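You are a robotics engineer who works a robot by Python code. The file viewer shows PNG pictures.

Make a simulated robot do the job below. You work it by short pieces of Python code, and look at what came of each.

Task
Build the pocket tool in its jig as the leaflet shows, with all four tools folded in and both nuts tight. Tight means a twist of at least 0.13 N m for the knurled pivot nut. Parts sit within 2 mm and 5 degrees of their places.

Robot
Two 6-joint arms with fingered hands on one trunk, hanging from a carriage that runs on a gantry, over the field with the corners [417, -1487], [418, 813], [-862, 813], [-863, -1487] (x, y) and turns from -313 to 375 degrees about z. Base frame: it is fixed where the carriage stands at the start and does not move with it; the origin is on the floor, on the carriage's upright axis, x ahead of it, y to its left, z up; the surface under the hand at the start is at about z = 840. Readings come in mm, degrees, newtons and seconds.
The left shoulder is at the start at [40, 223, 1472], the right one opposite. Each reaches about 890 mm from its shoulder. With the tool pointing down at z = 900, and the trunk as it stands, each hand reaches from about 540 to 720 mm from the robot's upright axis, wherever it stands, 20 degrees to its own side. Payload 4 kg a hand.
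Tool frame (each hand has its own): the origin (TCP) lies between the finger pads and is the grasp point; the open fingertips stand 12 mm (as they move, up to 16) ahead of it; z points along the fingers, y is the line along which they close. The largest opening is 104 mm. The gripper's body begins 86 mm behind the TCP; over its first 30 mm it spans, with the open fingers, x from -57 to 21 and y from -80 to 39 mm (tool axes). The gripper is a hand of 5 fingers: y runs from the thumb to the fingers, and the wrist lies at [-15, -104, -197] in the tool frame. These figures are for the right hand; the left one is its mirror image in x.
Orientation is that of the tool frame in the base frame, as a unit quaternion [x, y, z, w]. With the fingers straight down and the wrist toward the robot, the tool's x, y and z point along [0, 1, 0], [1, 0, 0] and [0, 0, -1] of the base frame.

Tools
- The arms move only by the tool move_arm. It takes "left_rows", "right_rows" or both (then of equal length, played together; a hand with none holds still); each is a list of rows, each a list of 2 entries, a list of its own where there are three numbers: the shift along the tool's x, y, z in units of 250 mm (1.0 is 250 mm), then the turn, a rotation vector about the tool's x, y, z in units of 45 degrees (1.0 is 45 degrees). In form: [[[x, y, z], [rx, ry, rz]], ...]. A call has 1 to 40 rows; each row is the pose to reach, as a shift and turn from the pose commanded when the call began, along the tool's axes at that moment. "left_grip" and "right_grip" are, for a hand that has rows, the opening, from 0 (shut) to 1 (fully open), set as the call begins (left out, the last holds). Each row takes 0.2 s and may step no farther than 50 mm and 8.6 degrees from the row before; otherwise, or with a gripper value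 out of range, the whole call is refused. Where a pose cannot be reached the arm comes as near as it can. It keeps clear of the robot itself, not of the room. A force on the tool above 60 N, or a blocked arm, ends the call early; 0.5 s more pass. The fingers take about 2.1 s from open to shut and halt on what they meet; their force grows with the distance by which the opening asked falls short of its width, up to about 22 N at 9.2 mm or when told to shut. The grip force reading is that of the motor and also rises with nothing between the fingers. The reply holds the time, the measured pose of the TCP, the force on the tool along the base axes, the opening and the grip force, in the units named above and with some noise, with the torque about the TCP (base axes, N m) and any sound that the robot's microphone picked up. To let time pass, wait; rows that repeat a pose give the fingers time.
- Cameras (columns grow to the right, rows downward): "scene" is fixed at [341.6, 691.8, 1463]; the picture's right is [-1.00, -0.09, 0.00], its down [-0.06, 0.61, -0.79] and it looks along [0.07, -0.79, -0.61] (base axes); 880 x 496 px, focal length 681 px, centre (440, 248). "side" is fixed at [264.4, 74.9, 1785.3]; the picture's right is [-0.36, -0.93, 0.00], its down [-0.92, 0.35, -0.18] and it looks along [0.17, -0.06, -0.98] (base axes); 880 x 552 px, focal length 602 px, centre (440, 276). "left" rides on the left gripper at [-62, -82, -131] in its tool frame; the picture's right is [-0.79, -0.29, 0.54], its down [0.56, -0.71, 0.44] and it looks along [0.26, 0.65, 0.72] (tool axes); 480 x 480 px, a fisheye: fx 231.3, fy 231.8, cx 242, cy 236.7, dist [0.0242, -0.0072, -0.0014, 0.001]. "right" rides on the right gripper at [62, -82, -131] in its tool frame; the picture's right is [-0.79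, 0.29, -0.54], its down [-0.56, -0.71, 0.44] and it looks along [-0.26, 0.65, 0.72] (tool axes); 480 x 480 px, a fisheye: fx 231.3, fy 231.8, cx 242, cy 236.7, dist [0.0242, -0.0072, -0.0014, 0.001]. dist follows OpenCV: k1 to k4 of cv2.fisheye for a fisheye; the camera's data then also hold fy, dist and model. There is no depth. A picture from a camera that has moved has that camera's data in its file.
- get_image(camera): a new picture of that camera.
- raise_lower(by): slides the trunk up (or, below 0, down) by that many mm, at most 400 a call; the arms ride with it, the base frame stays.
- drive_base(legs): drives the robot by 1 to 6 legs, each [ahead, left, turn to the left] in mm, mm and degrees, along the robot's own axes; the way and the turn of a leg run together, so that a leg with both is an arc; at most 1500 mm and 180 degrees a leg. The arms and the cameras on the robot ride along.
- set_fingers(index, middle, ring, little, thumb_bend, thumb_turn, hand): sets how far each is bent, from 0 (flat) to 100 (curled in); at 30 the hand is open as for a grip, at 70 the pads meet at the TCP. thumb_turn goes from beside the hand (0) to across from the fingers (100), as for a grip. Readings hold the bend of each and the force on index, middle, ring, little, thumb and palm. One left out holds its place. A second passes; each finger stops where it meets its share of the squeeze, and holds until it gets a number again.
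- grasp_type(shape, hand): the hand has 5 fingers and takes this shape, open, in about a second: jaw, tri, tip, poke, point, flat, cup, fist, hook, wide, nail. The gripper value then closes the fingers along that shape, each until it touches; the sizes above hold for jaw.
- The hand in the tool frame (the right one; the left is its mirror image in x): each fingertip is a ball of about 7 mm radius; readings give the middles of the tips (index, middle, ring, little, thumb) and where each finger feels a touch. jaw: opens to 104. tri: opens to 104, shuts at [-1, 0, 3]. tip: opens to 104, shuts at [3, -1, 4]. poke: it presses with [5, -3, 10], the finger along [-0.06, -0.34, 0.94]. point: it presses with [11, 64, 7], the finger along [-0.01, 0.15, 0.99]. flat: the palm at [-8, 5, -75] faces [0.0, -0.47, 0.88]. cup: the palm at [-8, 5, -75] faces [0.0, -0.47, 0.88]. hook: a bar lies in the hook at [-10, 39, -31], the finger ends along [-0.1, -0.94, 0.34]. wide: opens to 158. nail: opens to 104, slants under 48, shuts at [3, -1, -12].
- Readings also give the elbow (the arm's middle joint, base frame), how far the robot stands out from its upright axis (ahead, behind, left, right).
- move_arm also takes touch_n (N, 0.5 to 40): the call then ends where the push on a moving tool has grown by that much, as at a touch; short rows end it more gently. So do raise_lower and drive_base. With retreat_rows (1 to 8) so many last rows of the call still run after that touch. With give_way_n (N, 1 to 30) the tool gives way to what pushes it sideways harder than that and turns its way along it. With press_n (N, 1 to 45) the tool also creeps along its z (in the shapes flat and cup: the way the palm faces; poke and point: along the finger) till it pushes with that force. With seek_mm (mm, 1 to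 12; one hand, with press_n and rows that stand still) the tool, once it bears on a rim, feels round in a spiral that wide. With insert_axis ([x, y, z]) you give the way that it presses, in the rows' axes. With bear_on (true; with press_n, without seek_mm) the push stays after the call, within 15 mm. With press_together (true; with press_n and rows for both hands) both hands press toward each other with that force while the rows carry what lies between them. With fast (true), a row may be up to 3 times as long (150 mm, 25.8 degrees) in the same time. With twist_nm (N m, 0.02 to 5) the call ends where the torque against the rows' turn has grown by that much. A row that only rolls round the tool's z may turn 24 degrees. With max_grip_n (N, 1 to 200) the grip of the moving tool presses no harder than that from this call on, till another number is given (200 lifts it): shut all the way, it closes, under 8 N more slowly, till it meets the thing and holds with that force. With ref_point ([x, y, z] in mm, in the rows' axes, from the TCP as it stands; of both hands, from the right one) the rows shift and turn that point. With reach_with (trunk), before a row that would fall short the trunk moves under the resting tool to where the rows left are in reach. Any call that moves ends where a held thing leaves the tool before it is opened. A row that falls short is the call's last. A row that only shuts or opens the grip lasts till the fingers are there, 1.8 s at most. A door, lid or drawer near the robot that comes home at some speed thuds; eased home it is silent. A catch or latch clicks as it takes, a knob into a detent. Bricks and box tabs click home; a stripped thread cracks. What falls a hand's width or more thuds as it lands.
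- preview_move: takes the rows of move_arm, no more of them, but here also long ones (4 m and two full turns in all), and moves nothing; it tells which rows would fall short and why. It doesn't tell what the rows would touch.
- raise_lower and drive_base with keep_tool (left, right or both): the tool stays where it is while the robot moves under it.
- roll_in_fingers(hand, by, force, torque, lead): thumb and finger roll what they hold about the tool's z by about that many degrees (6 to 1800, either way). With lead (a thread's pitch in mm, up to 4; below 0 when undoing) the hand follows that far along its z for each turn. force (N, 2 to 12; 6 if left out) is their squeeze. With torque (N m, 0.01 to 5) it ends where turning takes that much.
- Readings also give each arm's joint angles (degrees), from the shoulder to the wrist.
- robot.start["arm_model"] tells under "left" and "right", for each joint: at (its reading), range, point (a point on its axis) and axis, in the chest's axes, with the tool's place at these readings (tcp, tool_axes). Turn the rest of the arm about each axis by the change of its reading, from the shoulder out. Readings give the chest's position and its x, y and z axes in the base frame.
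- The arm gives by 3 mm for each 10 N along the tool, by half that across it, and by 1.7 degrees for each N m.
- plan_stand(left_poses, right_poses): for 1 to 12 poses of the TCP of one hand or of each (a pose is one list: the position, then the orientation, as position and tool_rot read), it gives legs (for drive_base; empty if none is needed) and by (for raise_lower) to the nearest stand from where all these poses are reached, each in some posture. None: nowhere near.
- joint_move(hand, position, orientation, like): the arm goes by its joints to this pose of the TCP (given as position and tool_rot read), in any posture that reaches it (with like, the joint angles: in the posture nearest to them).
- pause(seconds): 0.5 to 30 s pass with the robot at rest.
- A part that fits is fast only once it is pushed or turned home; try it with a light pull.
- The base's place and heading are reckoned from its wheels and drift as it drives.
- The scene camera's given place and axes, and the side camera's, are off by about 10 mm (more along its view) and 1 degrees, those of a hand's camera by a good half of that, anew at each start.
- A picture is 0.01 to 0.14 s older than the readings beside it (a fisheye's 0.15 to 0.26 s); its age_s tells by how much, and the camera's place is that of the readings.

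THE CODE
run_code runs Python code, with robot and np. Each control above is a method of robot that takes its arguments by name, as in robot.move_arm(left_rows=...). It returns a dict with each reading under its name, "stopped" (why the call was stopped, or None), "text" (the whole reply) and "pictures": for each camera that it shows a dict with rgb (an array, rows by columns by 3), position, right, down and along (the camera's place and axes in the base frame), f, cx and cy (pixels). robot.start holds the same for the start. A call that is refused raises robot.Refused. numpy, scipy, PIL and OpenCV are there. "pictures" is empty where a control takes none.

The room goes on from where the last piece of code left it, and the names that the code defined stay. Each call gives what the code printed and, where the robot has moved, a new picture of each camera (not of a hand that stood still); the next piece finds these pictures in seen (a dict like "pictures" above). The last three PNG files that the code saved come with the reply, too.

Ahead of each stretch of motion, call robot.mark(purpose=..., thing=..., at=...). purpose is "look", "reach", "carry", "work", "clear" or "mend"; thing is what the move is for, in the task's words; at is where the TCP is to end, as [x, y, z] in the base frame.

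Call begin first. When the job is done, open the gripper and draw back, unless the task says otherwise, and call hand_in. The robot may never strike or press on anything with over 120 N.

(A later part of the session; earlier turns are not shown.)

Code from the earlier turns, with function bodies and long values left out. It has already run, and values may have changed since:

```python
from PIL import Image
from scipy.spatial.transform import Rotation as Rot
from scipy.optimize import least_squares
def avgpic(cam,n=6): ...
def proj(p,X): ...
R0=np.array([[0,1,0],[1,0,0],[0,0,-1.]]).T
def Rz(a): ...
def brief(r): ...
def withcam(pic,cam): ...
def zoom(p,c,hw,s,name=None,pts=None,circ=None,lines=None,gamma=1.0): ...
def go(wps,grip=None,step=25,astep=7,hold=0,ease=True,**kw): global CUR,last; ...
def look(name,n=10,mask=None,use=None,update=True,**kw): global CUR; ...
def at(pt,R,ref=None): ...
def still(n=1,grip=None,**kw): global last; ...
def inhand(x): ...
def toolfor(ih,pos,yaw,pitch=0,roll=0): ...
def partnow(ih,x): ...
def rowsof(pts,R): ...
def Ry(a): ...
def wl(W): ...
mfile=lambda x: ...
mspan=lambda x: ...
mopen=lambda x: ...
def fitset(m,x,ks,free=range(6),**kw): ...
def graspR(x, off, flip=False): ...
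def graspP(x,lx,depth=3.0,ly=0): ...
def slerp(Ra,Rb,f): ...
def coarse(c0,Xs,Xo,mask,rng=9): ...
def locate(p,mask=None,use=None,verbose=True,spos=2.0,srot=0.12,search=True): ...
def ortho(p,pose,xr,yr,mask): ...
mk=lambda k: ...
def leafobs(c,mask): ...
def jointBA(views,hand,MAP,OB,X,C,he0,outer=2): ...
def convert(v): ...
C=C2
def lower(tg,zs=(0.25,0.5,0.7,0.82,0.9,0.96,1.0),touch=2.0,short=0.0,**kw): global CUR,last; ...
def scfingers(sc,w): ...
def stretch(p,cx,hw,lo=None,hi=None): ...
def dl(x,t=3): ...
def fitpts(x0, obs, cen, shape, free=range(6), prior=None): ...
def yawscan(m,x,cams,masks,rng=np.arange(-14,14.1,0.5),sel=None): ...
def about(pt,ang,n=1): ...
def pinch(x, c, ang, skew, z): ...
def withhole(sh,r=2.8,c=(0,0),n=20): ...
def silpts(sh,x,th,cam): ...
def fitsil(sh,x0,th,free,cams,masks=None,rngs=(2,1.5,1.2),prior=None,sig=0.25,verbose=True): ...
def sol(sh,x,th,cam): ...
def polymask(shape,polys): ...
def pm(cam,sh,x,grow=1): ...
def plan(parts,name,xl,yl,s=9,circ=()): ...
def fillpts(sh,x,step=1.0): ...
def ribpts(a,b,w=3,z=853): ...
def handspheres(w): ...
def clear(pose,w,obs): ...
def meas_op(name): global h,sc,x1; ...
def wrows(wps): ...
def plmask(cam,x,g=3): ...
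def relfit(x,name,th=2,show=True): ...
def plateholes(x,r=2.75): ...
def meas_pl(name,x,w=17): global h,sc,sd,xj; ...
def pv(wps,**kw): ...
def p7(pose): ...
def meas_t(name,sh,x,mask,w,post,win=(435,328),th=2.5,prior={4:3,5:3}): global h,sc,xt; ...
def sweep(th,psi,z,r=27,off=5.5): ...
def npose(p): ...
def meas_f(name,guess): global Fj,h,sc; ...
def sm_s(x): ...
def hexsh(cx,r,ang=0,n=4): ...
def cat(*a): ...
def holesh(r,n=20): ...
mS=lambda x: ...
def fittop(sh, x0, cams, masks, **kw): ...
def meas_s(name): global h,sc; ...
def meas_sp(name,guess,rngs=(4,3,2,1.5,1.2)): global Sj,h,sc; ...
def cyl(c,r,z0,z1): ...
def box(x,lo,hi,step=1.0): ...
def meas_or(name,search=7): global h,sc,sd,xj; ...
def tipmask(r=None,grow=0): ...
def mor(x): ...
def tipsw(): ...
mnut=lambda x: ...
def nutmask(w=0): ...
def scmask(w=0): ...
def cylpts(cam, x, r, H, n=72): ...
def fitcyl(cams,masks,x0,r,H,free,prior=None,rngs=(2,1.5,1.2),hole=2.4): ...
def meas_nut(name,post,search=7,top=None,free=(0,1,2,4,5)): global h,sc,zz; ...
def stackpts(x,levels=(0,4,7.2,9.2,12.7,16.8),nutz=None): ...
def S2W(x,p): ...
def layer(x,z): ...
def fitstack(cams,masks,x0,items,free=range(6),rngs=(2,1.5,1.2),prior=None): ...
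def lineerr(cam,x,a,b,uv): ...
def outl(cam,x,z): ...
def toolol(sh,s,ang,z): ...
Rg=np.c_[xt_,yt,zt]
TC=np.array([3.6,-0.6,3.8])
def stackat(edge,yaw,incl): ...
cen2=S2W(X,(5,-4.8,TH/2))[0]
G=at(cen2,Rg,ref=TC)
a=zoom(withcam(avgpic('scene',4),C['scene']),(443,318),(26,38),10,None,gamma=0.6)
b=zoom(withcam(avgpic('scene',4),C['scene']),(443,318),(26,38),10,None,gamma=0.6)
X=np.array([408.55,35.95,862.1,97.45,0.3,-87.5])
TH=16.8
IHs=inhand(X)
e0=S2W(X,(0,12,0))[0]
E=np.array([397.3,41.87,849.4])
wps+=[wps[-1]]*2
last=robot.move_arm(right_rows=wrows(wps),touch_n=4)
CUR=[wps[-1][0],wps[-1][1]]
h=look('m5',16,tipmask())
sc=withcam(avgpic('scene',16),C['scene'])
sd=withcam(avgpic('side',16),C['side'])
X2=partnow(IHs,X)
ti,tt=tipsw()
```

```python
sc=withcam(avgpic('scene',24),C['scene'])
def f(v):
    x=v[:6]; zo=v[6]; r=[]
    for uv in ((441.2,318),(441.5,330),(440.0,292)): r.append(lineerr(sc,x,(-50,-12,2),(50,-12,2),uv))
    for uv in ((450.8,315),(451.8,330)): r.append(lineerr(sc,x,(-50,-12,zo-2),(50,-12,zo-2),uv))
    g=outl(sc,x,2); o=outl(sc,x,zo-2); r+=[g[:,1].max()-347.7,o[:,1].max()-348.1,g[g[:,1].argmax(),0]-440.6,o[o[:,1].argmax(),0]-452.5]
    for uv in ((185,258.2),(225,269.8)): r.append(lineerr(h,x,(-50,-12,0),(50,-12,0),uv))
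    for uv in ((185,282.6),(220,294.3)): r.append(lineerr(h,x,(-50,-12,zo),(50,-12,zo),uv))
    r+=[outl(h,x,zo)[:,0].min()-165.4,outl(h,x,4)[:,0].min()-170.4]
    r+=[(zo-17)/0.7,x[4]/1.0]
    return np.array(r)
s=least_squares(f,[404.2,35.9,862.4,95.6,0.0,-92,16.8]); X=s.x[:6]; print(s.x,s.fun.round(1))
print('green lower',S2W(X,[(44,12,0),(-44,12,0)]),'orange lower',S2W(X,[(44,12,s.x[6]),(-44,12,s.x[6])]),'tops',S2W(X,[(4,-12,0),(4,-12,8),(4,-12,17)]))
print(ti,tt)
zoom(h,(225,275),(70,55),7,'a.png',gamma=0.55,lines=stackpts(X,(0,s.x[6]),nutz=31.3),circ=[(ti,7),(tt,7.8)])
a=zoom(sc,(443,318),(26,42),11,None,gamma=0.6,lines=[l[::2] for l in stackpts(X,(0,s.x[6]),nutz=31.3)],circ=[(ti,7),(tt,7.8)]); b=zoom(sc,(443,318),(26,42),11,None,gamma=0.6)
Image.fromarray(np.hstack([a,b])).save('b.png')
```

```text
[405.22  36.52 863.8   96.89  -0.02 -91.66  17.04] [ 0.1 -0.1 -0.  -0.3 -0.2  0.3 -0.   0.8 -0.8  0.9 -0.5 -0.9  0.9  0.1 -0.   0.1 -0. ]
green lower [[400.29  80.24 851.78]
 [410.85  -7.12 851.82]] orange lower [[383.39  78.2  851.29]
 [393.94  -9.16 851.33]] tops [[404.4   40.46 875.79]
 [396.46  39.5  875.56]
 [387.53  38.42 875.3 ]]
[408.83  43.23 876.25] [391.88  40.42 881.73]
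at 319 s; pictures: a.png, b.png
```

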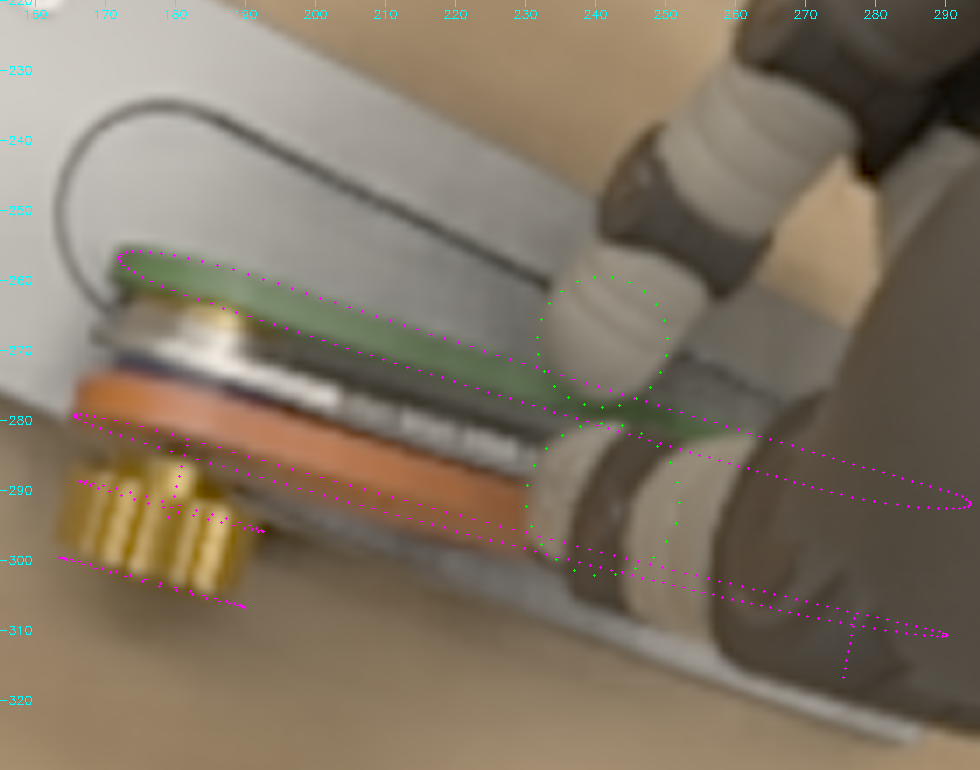

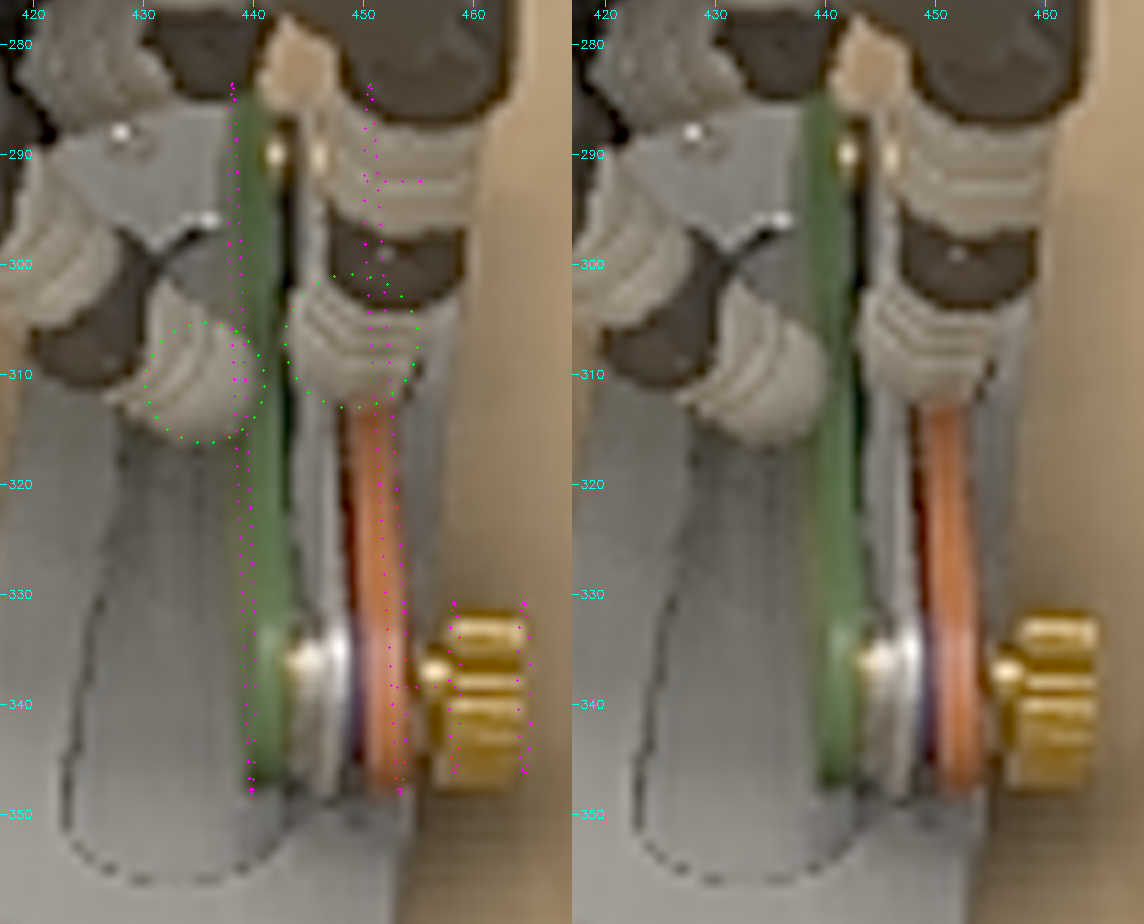

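```python
p0,Rc=CUR
pts=[p0+d for d in ([1,0,1.5],[2,0,3.5],[3,0,6],[3.8,0,9],[4,0,13],[4,0,18],[4,0,18])]
robot.mark(purpose='mend',thing='pocket tool',at=pts[-1].tolist())
last=robot.move_arm(right_rows=rowsof(pts,Rc)); brief(last); CUR=[pts[-1],Rc]
h=look('m6',16,tipmask()); sc=withcam(avgpic('scene',24),C['scene'])
ti,tt=tipsw()
zoom(h,(215,285),(70,55),7,'a.png',gamma=0.55,lines=stackpts(X,(0,17),nutz=31.3))
a=zoom(sc,(443,318),(26,42),11,None,gamma=0.6,lines=[l[::2] for l in stackpts(X,(0,17),nutz=31.3)],circ=[(ti,7),(tt,7.8)]); b=zoom(sc,(443,318),(26,42),11,None,gamma=0.6)
Image.fromarray(np.hstack([a,b])).save('b.png')
```

```text
t 320.8 pos [406.   40.3 895.1] rpy [-2.55 13.16 -9.28] F [0.4, -0.5, 0.4]  T [0.0, 0.03, -0.02] w 0.1 gf 5.5 ff [0.0, 0.0, 0.0, 0.0, 0.0, 0.1] stopped None
   tips [6.2, 4.2, 4.3] [0.9, -7.0, 2.8] q [-9.8, 31.9, 0.0, 90.5, 25.1, -57.4, 10.3]
   >> right joints allow a turn about the tool's z of: [150.0, -90.0]
loc d [-0.28 -0.32 -0.32  0.09 -0.02  0.  ] sd [0.35 0.33 0.3 ] n 393 med 0.15 tool [405.22  39.59 894.64] [-2.79 13.29 -9.35]
   seen - expected [-1.03  1.17 -4.91] [ 0.1  -0.35 -0.02]
at 321 s; pictures: scene, right, side, a.png, b.png
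```

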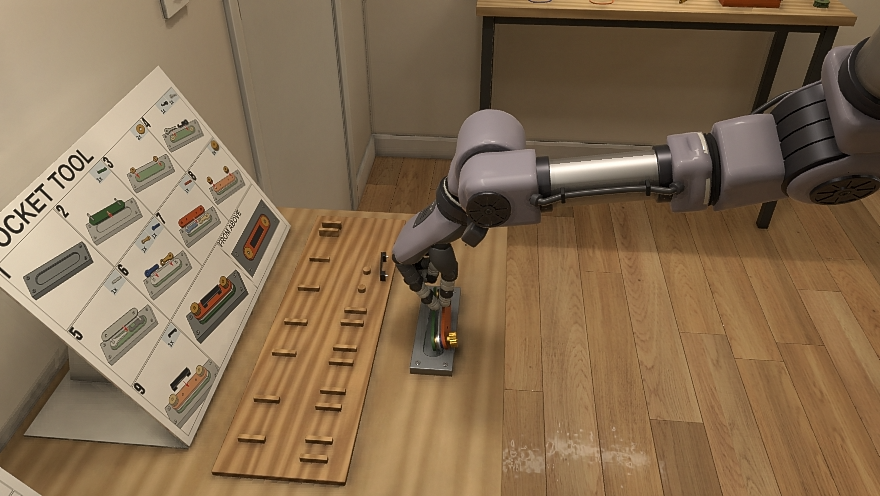

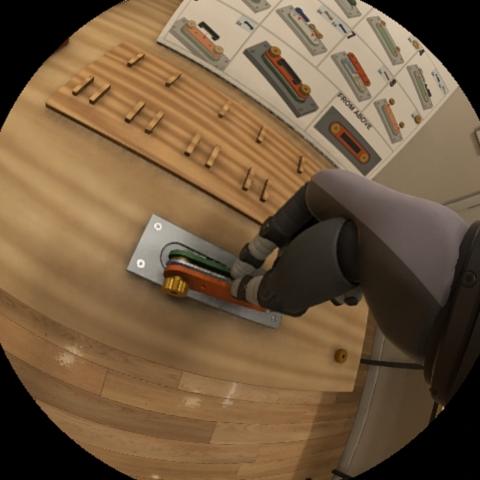

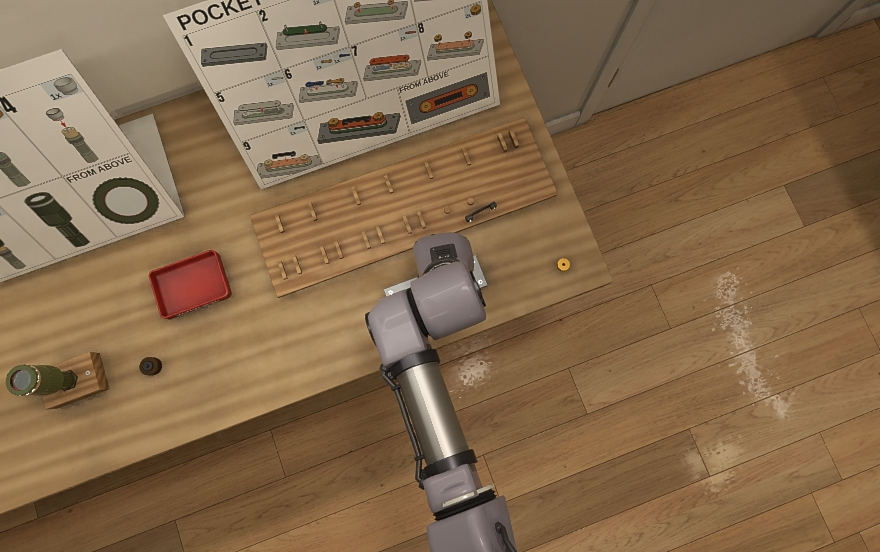

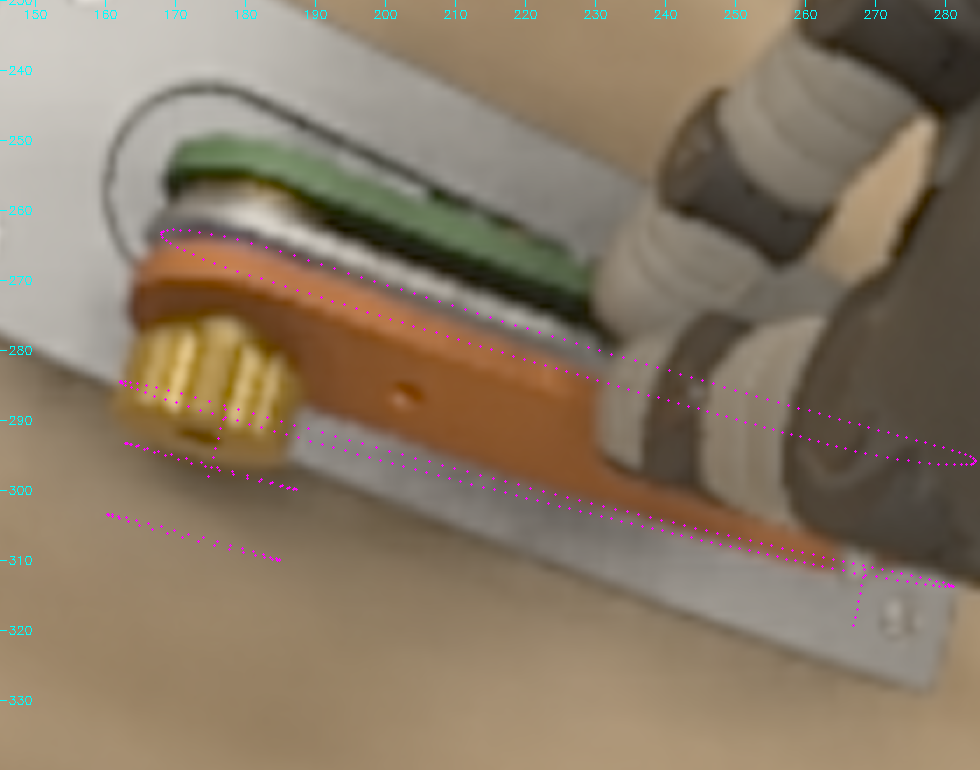

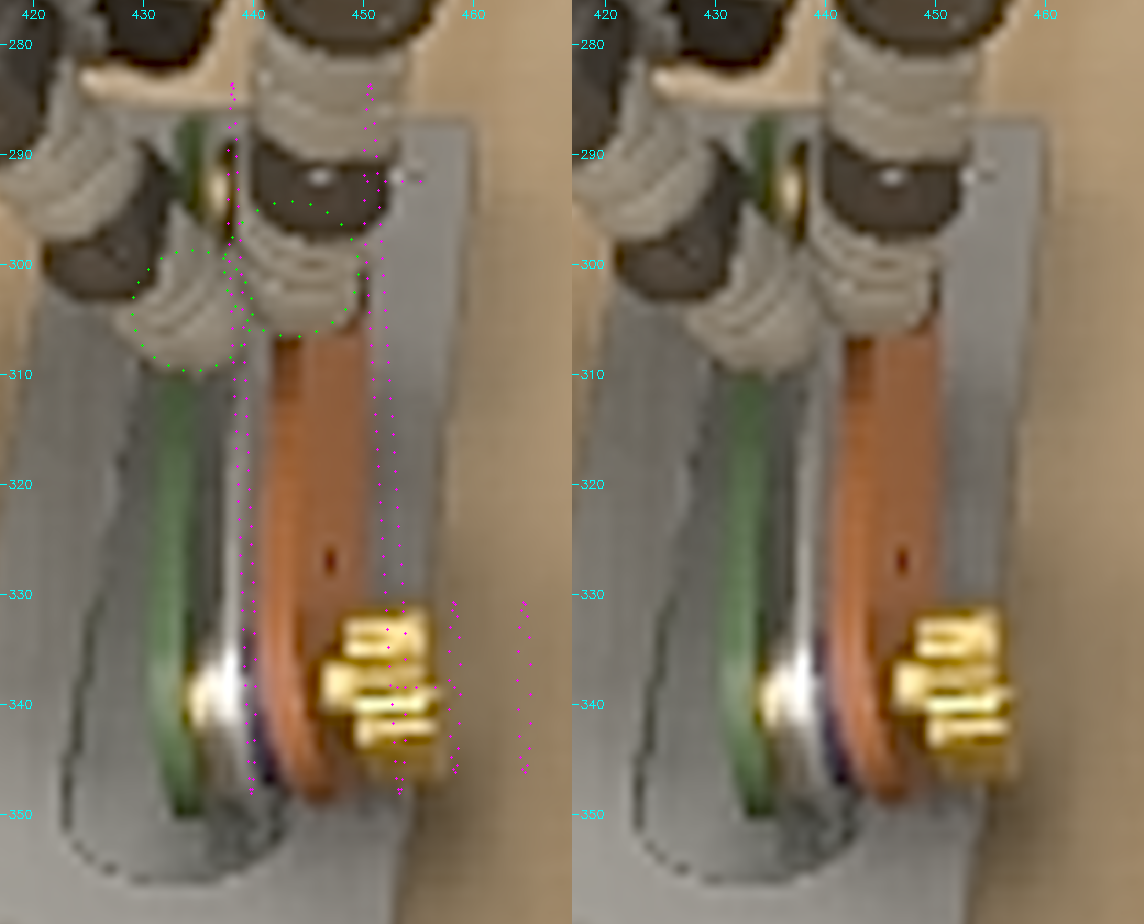

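```python
def f(v):
    x=v[:6]; zo=v[6]; r=[]
    for uv in ((432.7,315),(432.1,330),(434.2,290)): r.append(lineerr(sc,x,(-50,-12,2),(50,-12,2),uv))
    for uv in ((443.0,315),(442.2,330)): r.append(lineerr(sc,x,(-50,-12,zo-2),(50,-12,zo-2),uv))
    for uv in ((450.3,312),(450.2,325)): r.append(lineerr(sc,x,(-50,12,zo),(50,12,zo),uv))
    g=outl(sc,x,2); o=outl(sc,x,zo-2); r+=[g[:,1].max()-350.3,o[:,1].max()-349.0,g[g[:,1].argmax(),0]-434,o[o[:,1].argmax(),0]-446]
    r+=list(proj(sc,S2W(x,(22,0,zo))[0])-(447,327))+list(proj(h,S2W(x,(22,0,zo))[0])-(202.8,286.3))
    for uv in ((195,254.2),(225,266.3)): r.append(lineerr(h,x,(-50,-12,0),(50,-12,0),uv))
    for uv in ((195,275.5),(220,284.5)): r.append(lineerr(h,x,(-50,-12,zo),(50,-12,zo),uv))
    for uv in ((200,292.5),(250,308.3)): r.append(lineerr(h,x,(-50,12,zo),(50,12,zo),uv))
    r+=[outl(h,x,zo)[:,0].min()-163.5,outl(h,x,4)[:,0].min()-168.3]
    return np.array(r)
s=least_squares(f,[412,37,861,95,0.0,-78,17.5]); X=s.x[:6]; print(s.x,s.fun.round(1))
print('green lower',S2W(X,[(44,12,0),(-44,12,0)]),'orange lower',S2W(X,[(44,12,s.x[6]),(-44,12,s.x[6])]),'tops',S2W(X,[(4,-12,0),(4,-12,8),(4,-12,17)]))
zoom(h,(215,285),(70,55),7,'a.png',gamma=0.55,lines=stackpts(X,(0,s.x[6]),nutz=31.3))
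a=zoom(sc,(443,318),(26,42),11,None,gamma=0.6,lines=[l[::2] for l in stackpts(X,(0,s.x[6]),nutz=31.3)],circ=[(ti,7),(tt,7.8)])
Image.fromarray(a).save('b.png')
```

```text
[411.33  37.68 858.15  92.71   0.45 -73.21  18.1 ] [ 0.1  0.7 -0.5  0.1  0.2 -0.2  0.4  0.6 -0.   1.5  0.2 -0.2  0.1  0.6  0.1  0.7  0.1 -0.3 -0.8  0.9 -0.2 -0.1 -0.2]
green lower [[405.79  81.55 847.01]
 [409.94  -6.35 846.32]] orange lower [[388.48  80.69 852.24]
 [392.63  -7.21 851.55]] tops [[414.61  41.74 869.67]
 [406.96  41.36 871.98]
 [398.36  40.94 874.58]]
at 321 s; pictures: a.png, b.png
```

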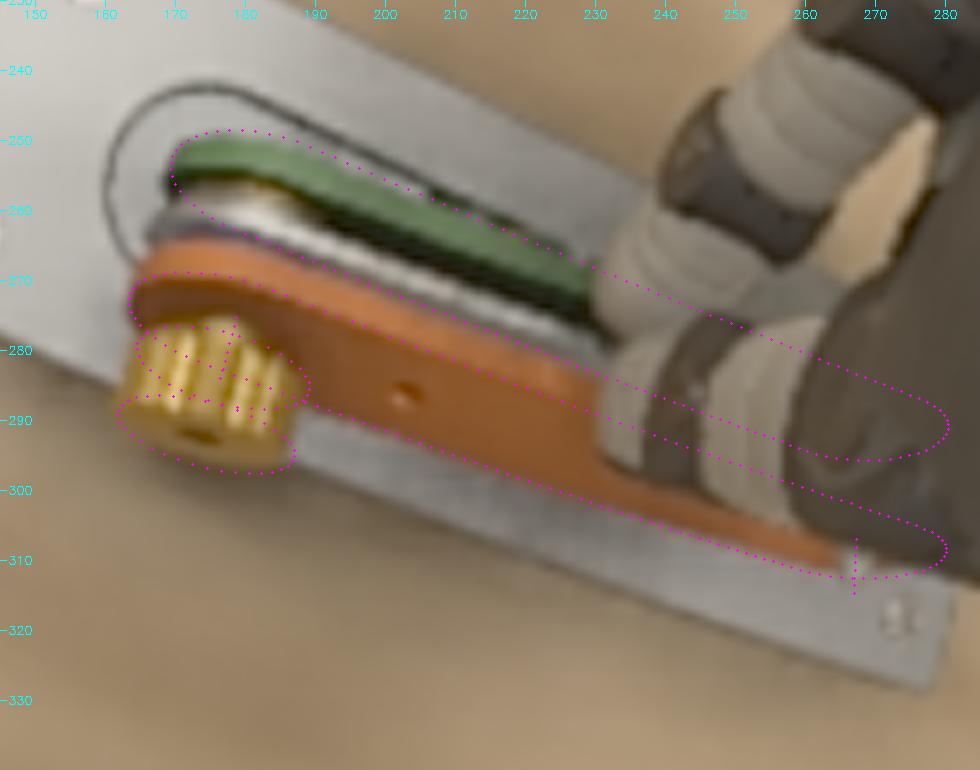

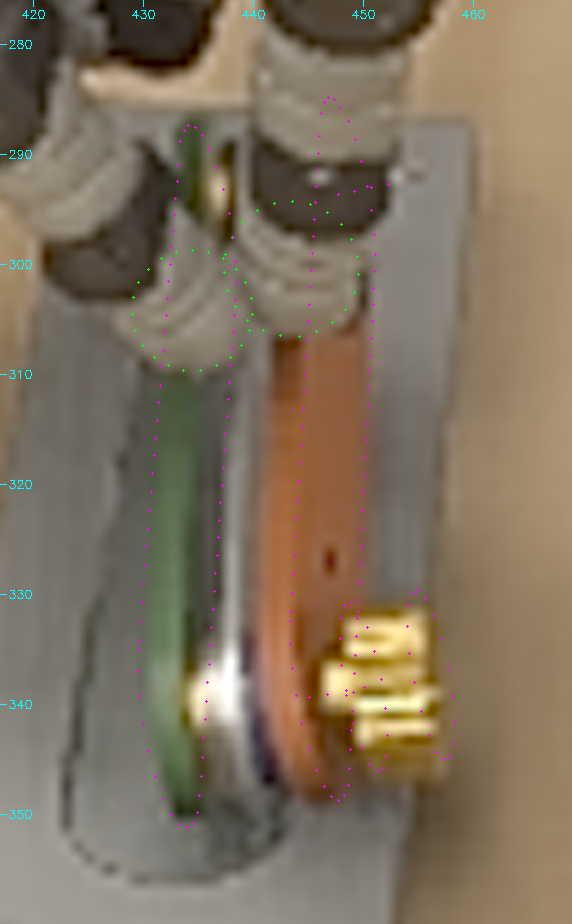

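```python
Rc=CUR[1]; E=np.array([407.6,43,846.7])
def thumbat(th,s=19,gap=0): 
    t=np.radians(th); Zc=17.8+7.8+gap
    return E+[s*np.cos(t)-Zc*np.sin(t),0,s*np.sin(t)+Zc*np.cos(t)]
TT=np.array([0.4,-29.5,2.7])
robot.mark(purpose='mend',thing='pocket tool',at=at(thumbat(38),Rc,ref=TT)[0].tolist())
st=thumbat(73,gap=3.5); print(st, CUR[0]+Rc@TT)
go([at(st+[-1,0,19],Rc,ref=TT)],grip=45/104,step=3.5)
TT=np.array(last['right_fingertips'][4])+[0,1,0]; print(TT)
go([at(st+[-1,0,6],Rc,ref=TT),at(st,Rc,ref=TT)],step=5,hold=2,touch_n=2)
h=look('m7',16,tipmask()); sc=withcam(avgpic('scene',16),C['scene'])
ti,tt=tipsw(); print(ti,tt,'want',st)
zoom(sc,(437,322),(40,42),10,'b.png',gamma=0.6,lines=[l[::2] for l in stackpts(X,(0,18),nutz=31.3)],circ=[(ti,7),(tt,7.8)])
```

```text
[385.33  43.   873.38] [376.31  44.63 898.78]
t 321.9 pos [412.9  39.  888.2] rpy [-2.61 13.07 -9.2 ] F [-0.1, -0.1, -0.3]  T [0.05, -0.03, -0.01] w 43.0 gf 0.1 ff [0.1, 0.0, 0.0, 0.1, 0.0, 0.0] stopped None
   tips [7.8, 28.7, 3.9] [-0.2, -30.4, 2.2] q [-7.7, 30.9, 0.0, 87.7, 25.0, -56.9, 8.6]
   >> right joints allow a turn about the tool's z of: [140.0, -90.0]
[ -0.2 -29.4   2.2]
t 323.4 pos [413.4  38.3 868.2] rpy [-2.62 13.07 -9.29] F [0.7, -0.4, -1.3] [0.31, 0.0, -0.15] T [0.01, 0.01, 0.01] w 43.5 gf 0.1 ff [0.0, 0.0, 0.1, 0.0, 0.0, 0.0] stopped None
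   tips [7.8, 28.7, 3.9] [-0.2, -30.4, 2.2] q [-6.4, 28.8, 0.0, 83.5, 24.0, -54.4, 6.5]
   >> right joints allow a turn about the tool's z of: [130.0, -80.0]
loc d [-0.46 -0.16  0.09  0.06  0.   -0.01] sd [0.3  0.27 0.26] n 372 med 0.17 tool [412.71  38.45 868.3 ] [-2.77 13.23 -9.37]
   seen - expected [-1.4  -0.12 -0.45] [ 0.01 -0.06 -0.02]
[441.51  41.4  857.34] [383.93  42.88 872.9 ] want [385.33  43.   873.38]
at 323 s; pictures: scene, right, side, b.png
```

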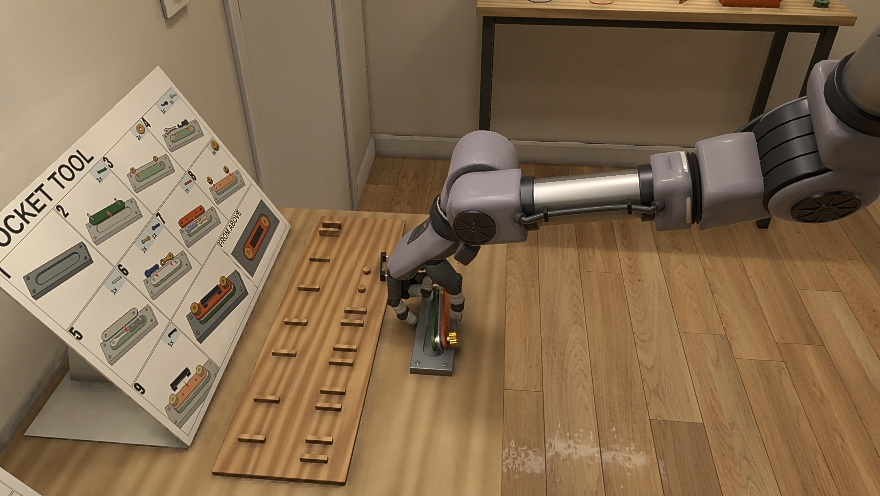

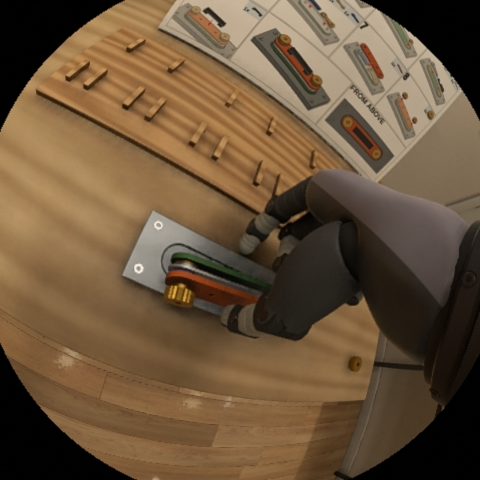

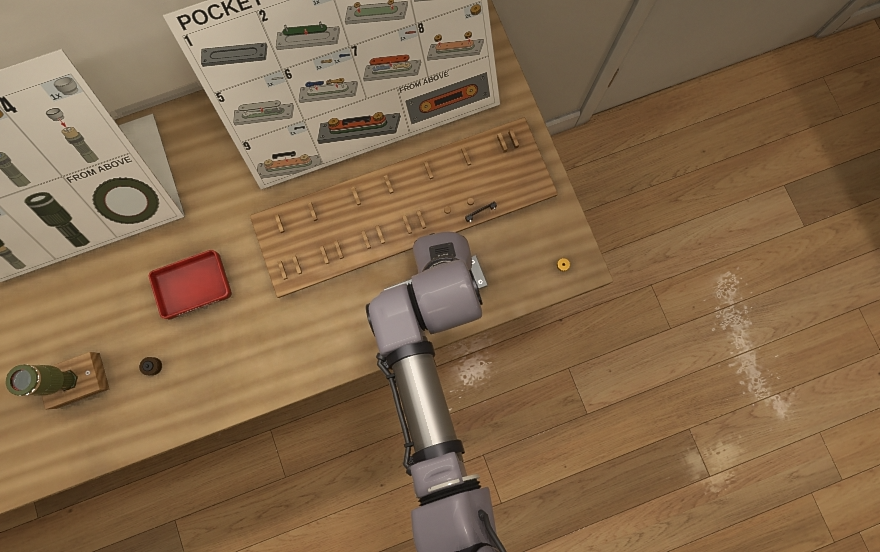

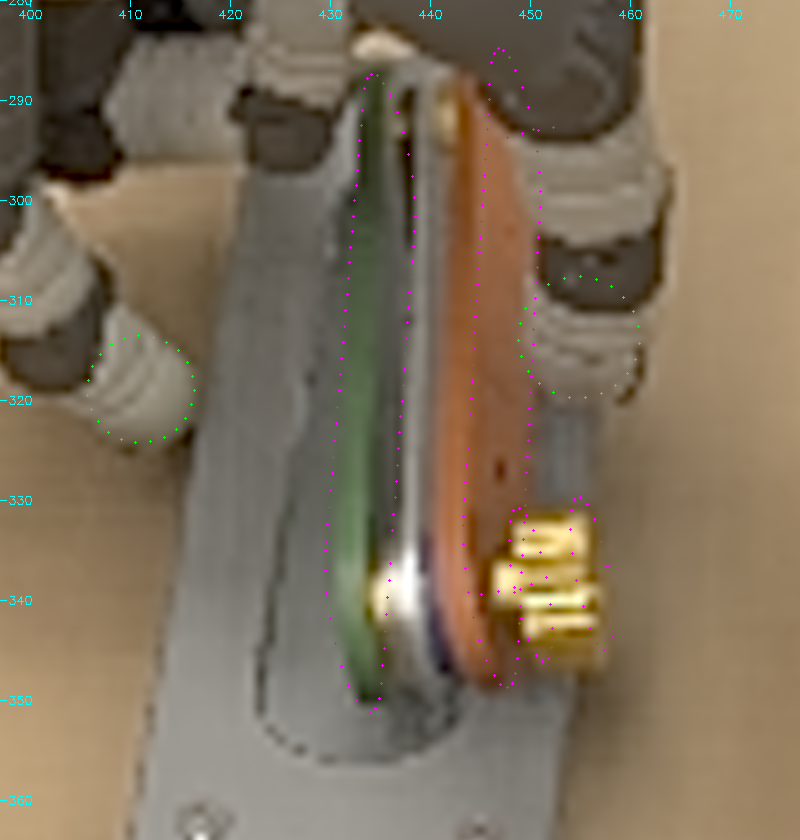

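```python
Rc=CUR[1]
W=[thumbat(73,s=18,gap=2.5),thumbat(73,s=18,gap=0),thumbat(69,s=18.2),thumbat(65,s=18.4),thumbat(61,s=18.6),thumbat(57,s=18.8)]
W+=[W[-1]]*2
pts=[at(w,Rc,ref=TT)[0] for w in W]
last=robot.move_arm(right_rows=rowsof(pts,Rc),touch_n=4); brief(last); print(last['right_touch']); CUR=[pts[-1],Rc]
h=look('m8',16,tipmask()); sc=withcam(avgpic('scene',16),C['scene'])
ti,tt=tipsw(); print(ti,tt,'want',W[-1])
def stackE(E,yaw,incl): 
    a=stackat(E,yaw,incl); return np.r_[a[0],a[1:]]
X3=stackE([407.85,37.6,846.7],92.7,58)
zoom(h,(205,275),(70,55),7,'a.png',gamma=0.55,lines=stackpts(X3,(0,17.5),nutz=31.3))
zoom(sc,(432,322),(36,42),10,'b.png',gamma=0.6,lines=[l[::2] for l in stackpts(X3,(0,17.5),nutz=31.3)],circ=[(ti,7),(tt,7.8)])
```

```text
t 325.2 pos [425.3  39.2 871.7] rpy [-2.62 13.07 -9.29] F [-0.5, 0.2, -0.2] [-0.35, -0.11, 0.05] T [0.0, 0.01, 0.02] w 43.8 gf 0.1 ff [0.0, 0.0, 0.1, 0.1, 0.5, 0.0] stopped None
   tips [7.8, 28.7, 3.9] [-1.0, -30.9, 2.9] q [-4.1, 28.2, 0.0, 82.2, 23.8, -55.4, 5.8]
   >> right joints allow a turn about the tool's z of: [120.0, -70.0]
[None, None, None, None, [0.6, -25.5, 4.4]]
loc d [-0.46 -0.47  0.42  0.09 -0.06  0.1 ] sd [0.29 0.27 0.23] n 386 med 0.16 tool [425.2   38.87 872.03] [-2.74 13.27 -9.32]
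   seen - expected [0.04 0.31 0.22] [0.03 0.03 0.04]
[453.99  41.85 861.06] [395.65  42.57 876.12] want [396.37  43.   876.41]
at 330 s; pictures: scene, right, side, a.png, b.png
```

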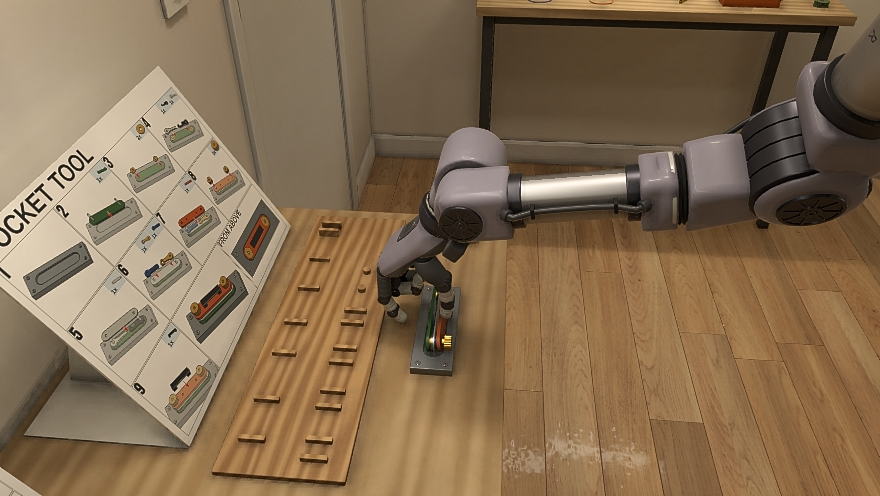

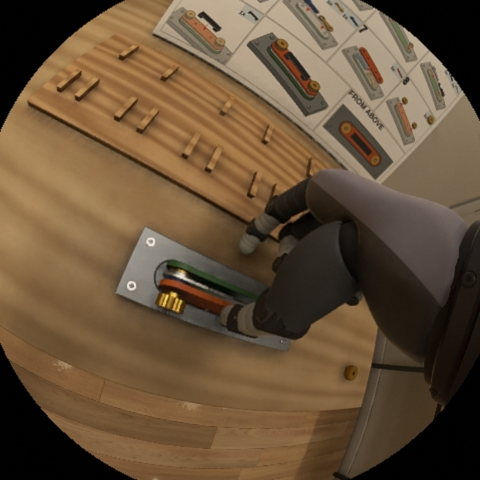

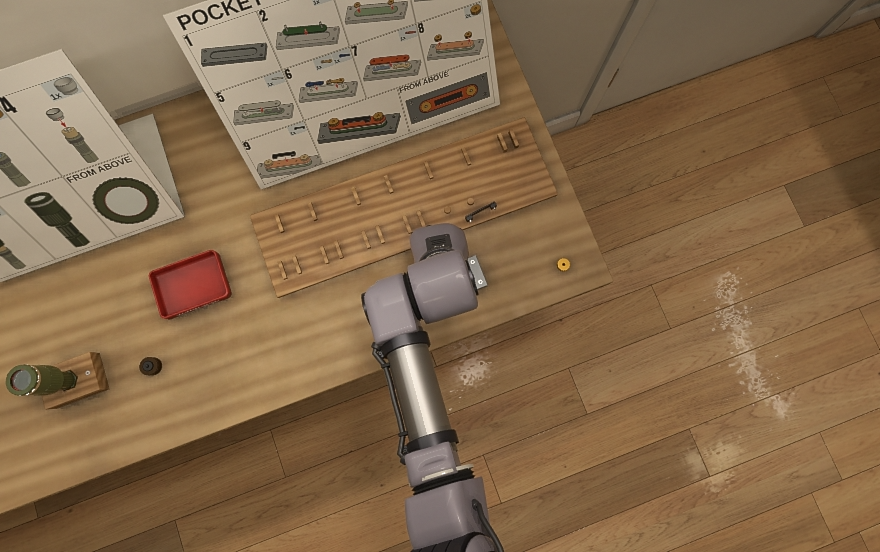

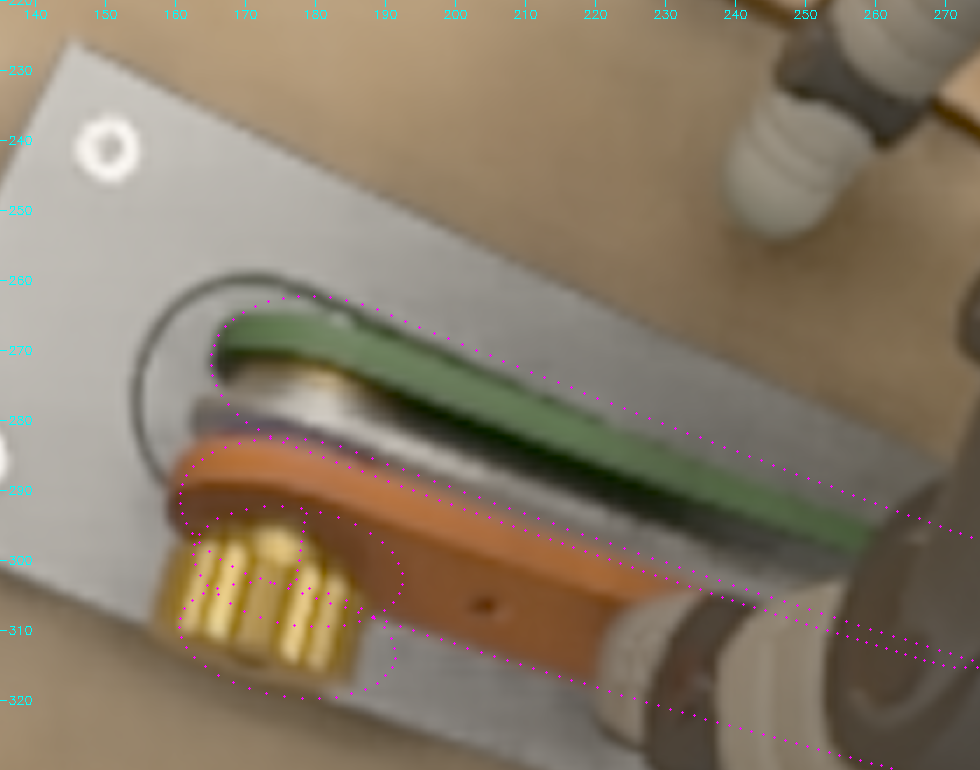

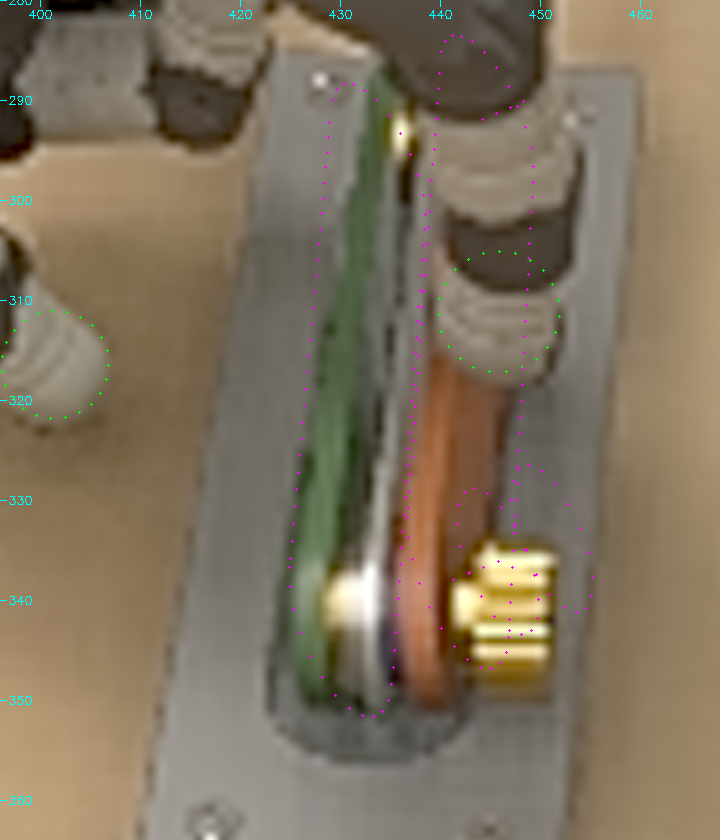

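```python
def f(v):
    x=v[:6]; zo=v[6]; r=[]
    for uv in ((430.3,312),(427.9,330),(433.6,291)): r.append(lineerr(sc,x,(-50,-12,2),(50,-12,2),uv))
    for uv in ((439.7,320),(438.5,332)): r.append(lineerr(sc,x,(-50,-12,zo-2),(50,-12,zo-2),uv))
    for uv in ((446.5,321),(445.2,332)): r.append(lineerr(sc,x,(-50,12,zo),(50,12,zo),uv))
    g=outl(sc,x,2); o=outl(sc,x,zo-2); r+=[g[:,1].max()-351,o[:,1].max()-351.0,g[g[:,1].argmax(),0]-428,o[o[:,1].argmax(),0]-440]
    r+=list(proj(h,S2W(x,(22,0,zo))[0])-(204,306.3))
    for uv in ((195,270.3),(245,289.3)): r.append(lineerr(h,x,(-50,-12,0),(50,-12,0),uv))
    for uv in ((190,293.3),(215,303)): r.append(lineerr(h,x,(-50,-12,zo),(50,-12,zo),uv))
    for uv in ((195,310.5),(215,316.5)): r.append(lineerr(h,x,(-50,12,zo),(50,12,zo),uv))
    r+=[outl(h,x,zo)[:,0].min()-158.8,outl(h,x,4)[:,0].min()-165.2]
    return np.array(r)
s=least_squares(f,[414,38,859,89,0.0,-78,17.5]); X=s.x[:6]; print(s.x,s.fun.round(1))
print('green lower',S2W(X,[(44,12,0),(-44,12,0)]),'orange lower',S2W(X,[(44,12,s.x[6]),(-44,12,s.x[6])]),'tops',S2W(X,[(4,-12,0),(4,-12,8),(4,-12,17)]))
zoom(h,(205,285),(70,55),7,'a.png',gamma=0.55,lines=stackpts(X,(0,s.x[6]),nutz=31.3))
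a=zoom(sc,(436,320),(26,42),11,'b.png',gamma=0.6,lines=[l[::2] for l in stackpts(X,(0,s.x[6]),nutz=31.3)],circ=[(ti,7),(tt,7.8)])
```

```text
[413.81  37.77 862.24  89.11  -7.77 -75.39  18.19] [-0.6 -0.2 -0.5 -0.4  0.  -1.4 -1.3  1.   0.1  2.5  1.3  0.3 -0.3  2.  -0.1 -0.2 -0.5  2.2  0.7 -0.4  0.5]
green lower [[411.44  79.83 844.79]
 [410.09  -7.35 856.69]] orange lower [[393.84  80.73 849.34]
 [392.49  -6.45 861.23]] tops [[416.92  43.25 873.21]
 [409.19  43.64 875.21]
 [400.48  44.09 877.46]]
at 330 s; pictures: a.png, b.png
```

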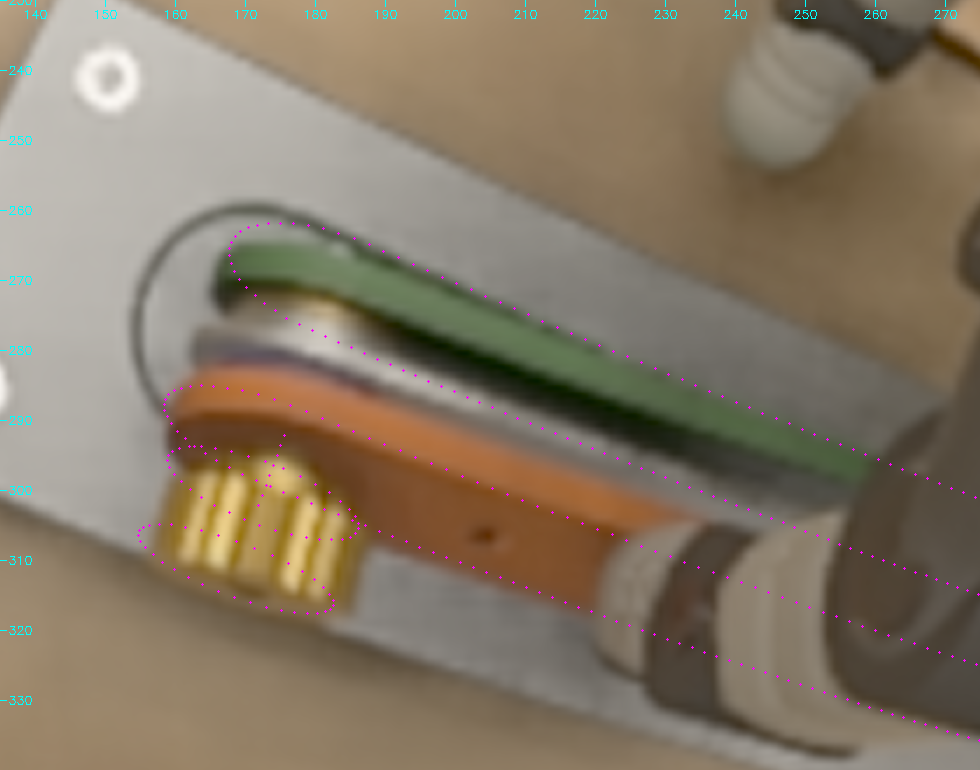

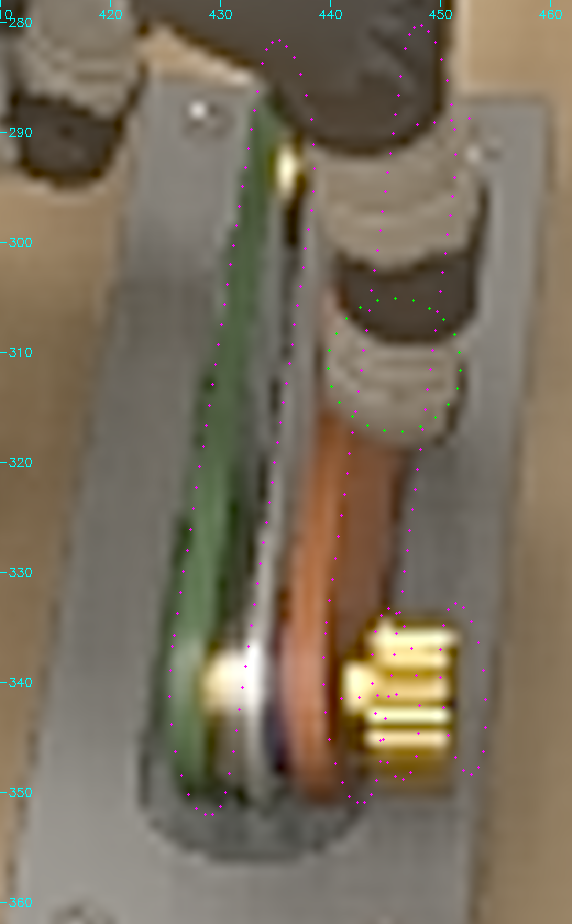

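```python
Rc=CUR[1]; Rt=Ry(3)@Rz(-10)@R0
print(Rot.from_matrix(Rt@R0.T).as_euler('xyz',degrees=True))
TT=np.array([-0.6,-29.6,2.5])
Pv=np.array([417.8,43,850.3])
def tb(th,s=14.8,gap=0):
    t=np.radians(th); Zc=17.3+7.8+gap
    return Pv+[s*np.cos(t)-Zc*np.sin(t),0,s*np.sin(t)+Zc*np.cos(t)]
t0=CUR[0]+Rc@TT; print(t0,[tb(a).round(1) for a in (88,75,60,45,33)])
wps=[at(t0+[-3,0,0.5],Rc,ref=TT),at([389.5,43,874],slerp(Rc,Rt,0.4),ref=TT),at([388.5,43,870],slerp(Rc,Rt,0.8),ref=TT),at([388.5,43,866.5],Rt,ref=TT),at([388.5,43,866],Rt,ref=TT)]
wps+=[wps[-1]]*2
last=robot.move_arm(right_rows=wrows(wps),touch_n=4); brief(last); CUR=[wps[-1][0],wps[-1][1]]
h=look('m9',12,tipmask()); sc=withcam(avgpic('scene',16),C['scene'])
ti,tt=tipsw(); print(ti,tt)
zoom(sc,(436,322),(40,42),10,'b.png',gamma=0.6,circ=[(ti,7),(tt,7.8)],lines=[l[::2] for l in stackpts(stackE([416,39.5,846.7],91,86),(0,17.3),nutz=31.3)])
```

```text
[ -0.52   2.95 -10.01]
[396.09  42.92 876.43] [array([393.2,  43. , 866. ]), array([397.4,  43. , 871.1]), array([403.5,  43. , 875.7]), array([410.5,  43. , 878.5]), array([416.5,  43. , 879.4])]
t 332.5 pos [418.4  40.  867.2] rpy [-0.49  2.8  -9.83] F [-0.6, 0.3, 0.3] [0.1, 0.49, -0.23] T [0.0, -0.01, 0.0] w 43.6 gf 0.0 ff [0.0, 0.0, 0.1, 0.0, 0.1, 0.0] stopped None
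   tips [7.8, 28.7, 3.9] [-1.0, -30.9, 2.9] q [-11.7, 29.6, 0.0, 85.0, 23.8, -40.1, 10.1]
   >> right joints allow a turn about the tool's z of: [150.0, -90.0]
loc d [ 0.11 -0.74  0.1   0.05 -0.06  0.06] sd [0.3  0.27 0.25] n 377 med 0.15 tool [417.92  38.15 866.51] [-0.6   2.93 -9.88]
   seen - expected [ 0.07 -0.3  -0.45] [-0.08 -0.02  0.13]
[448.27  40.74 861.02] [388.18  42.29 865.15]
at 333 s; pictures: scene, right, side, b.png
```

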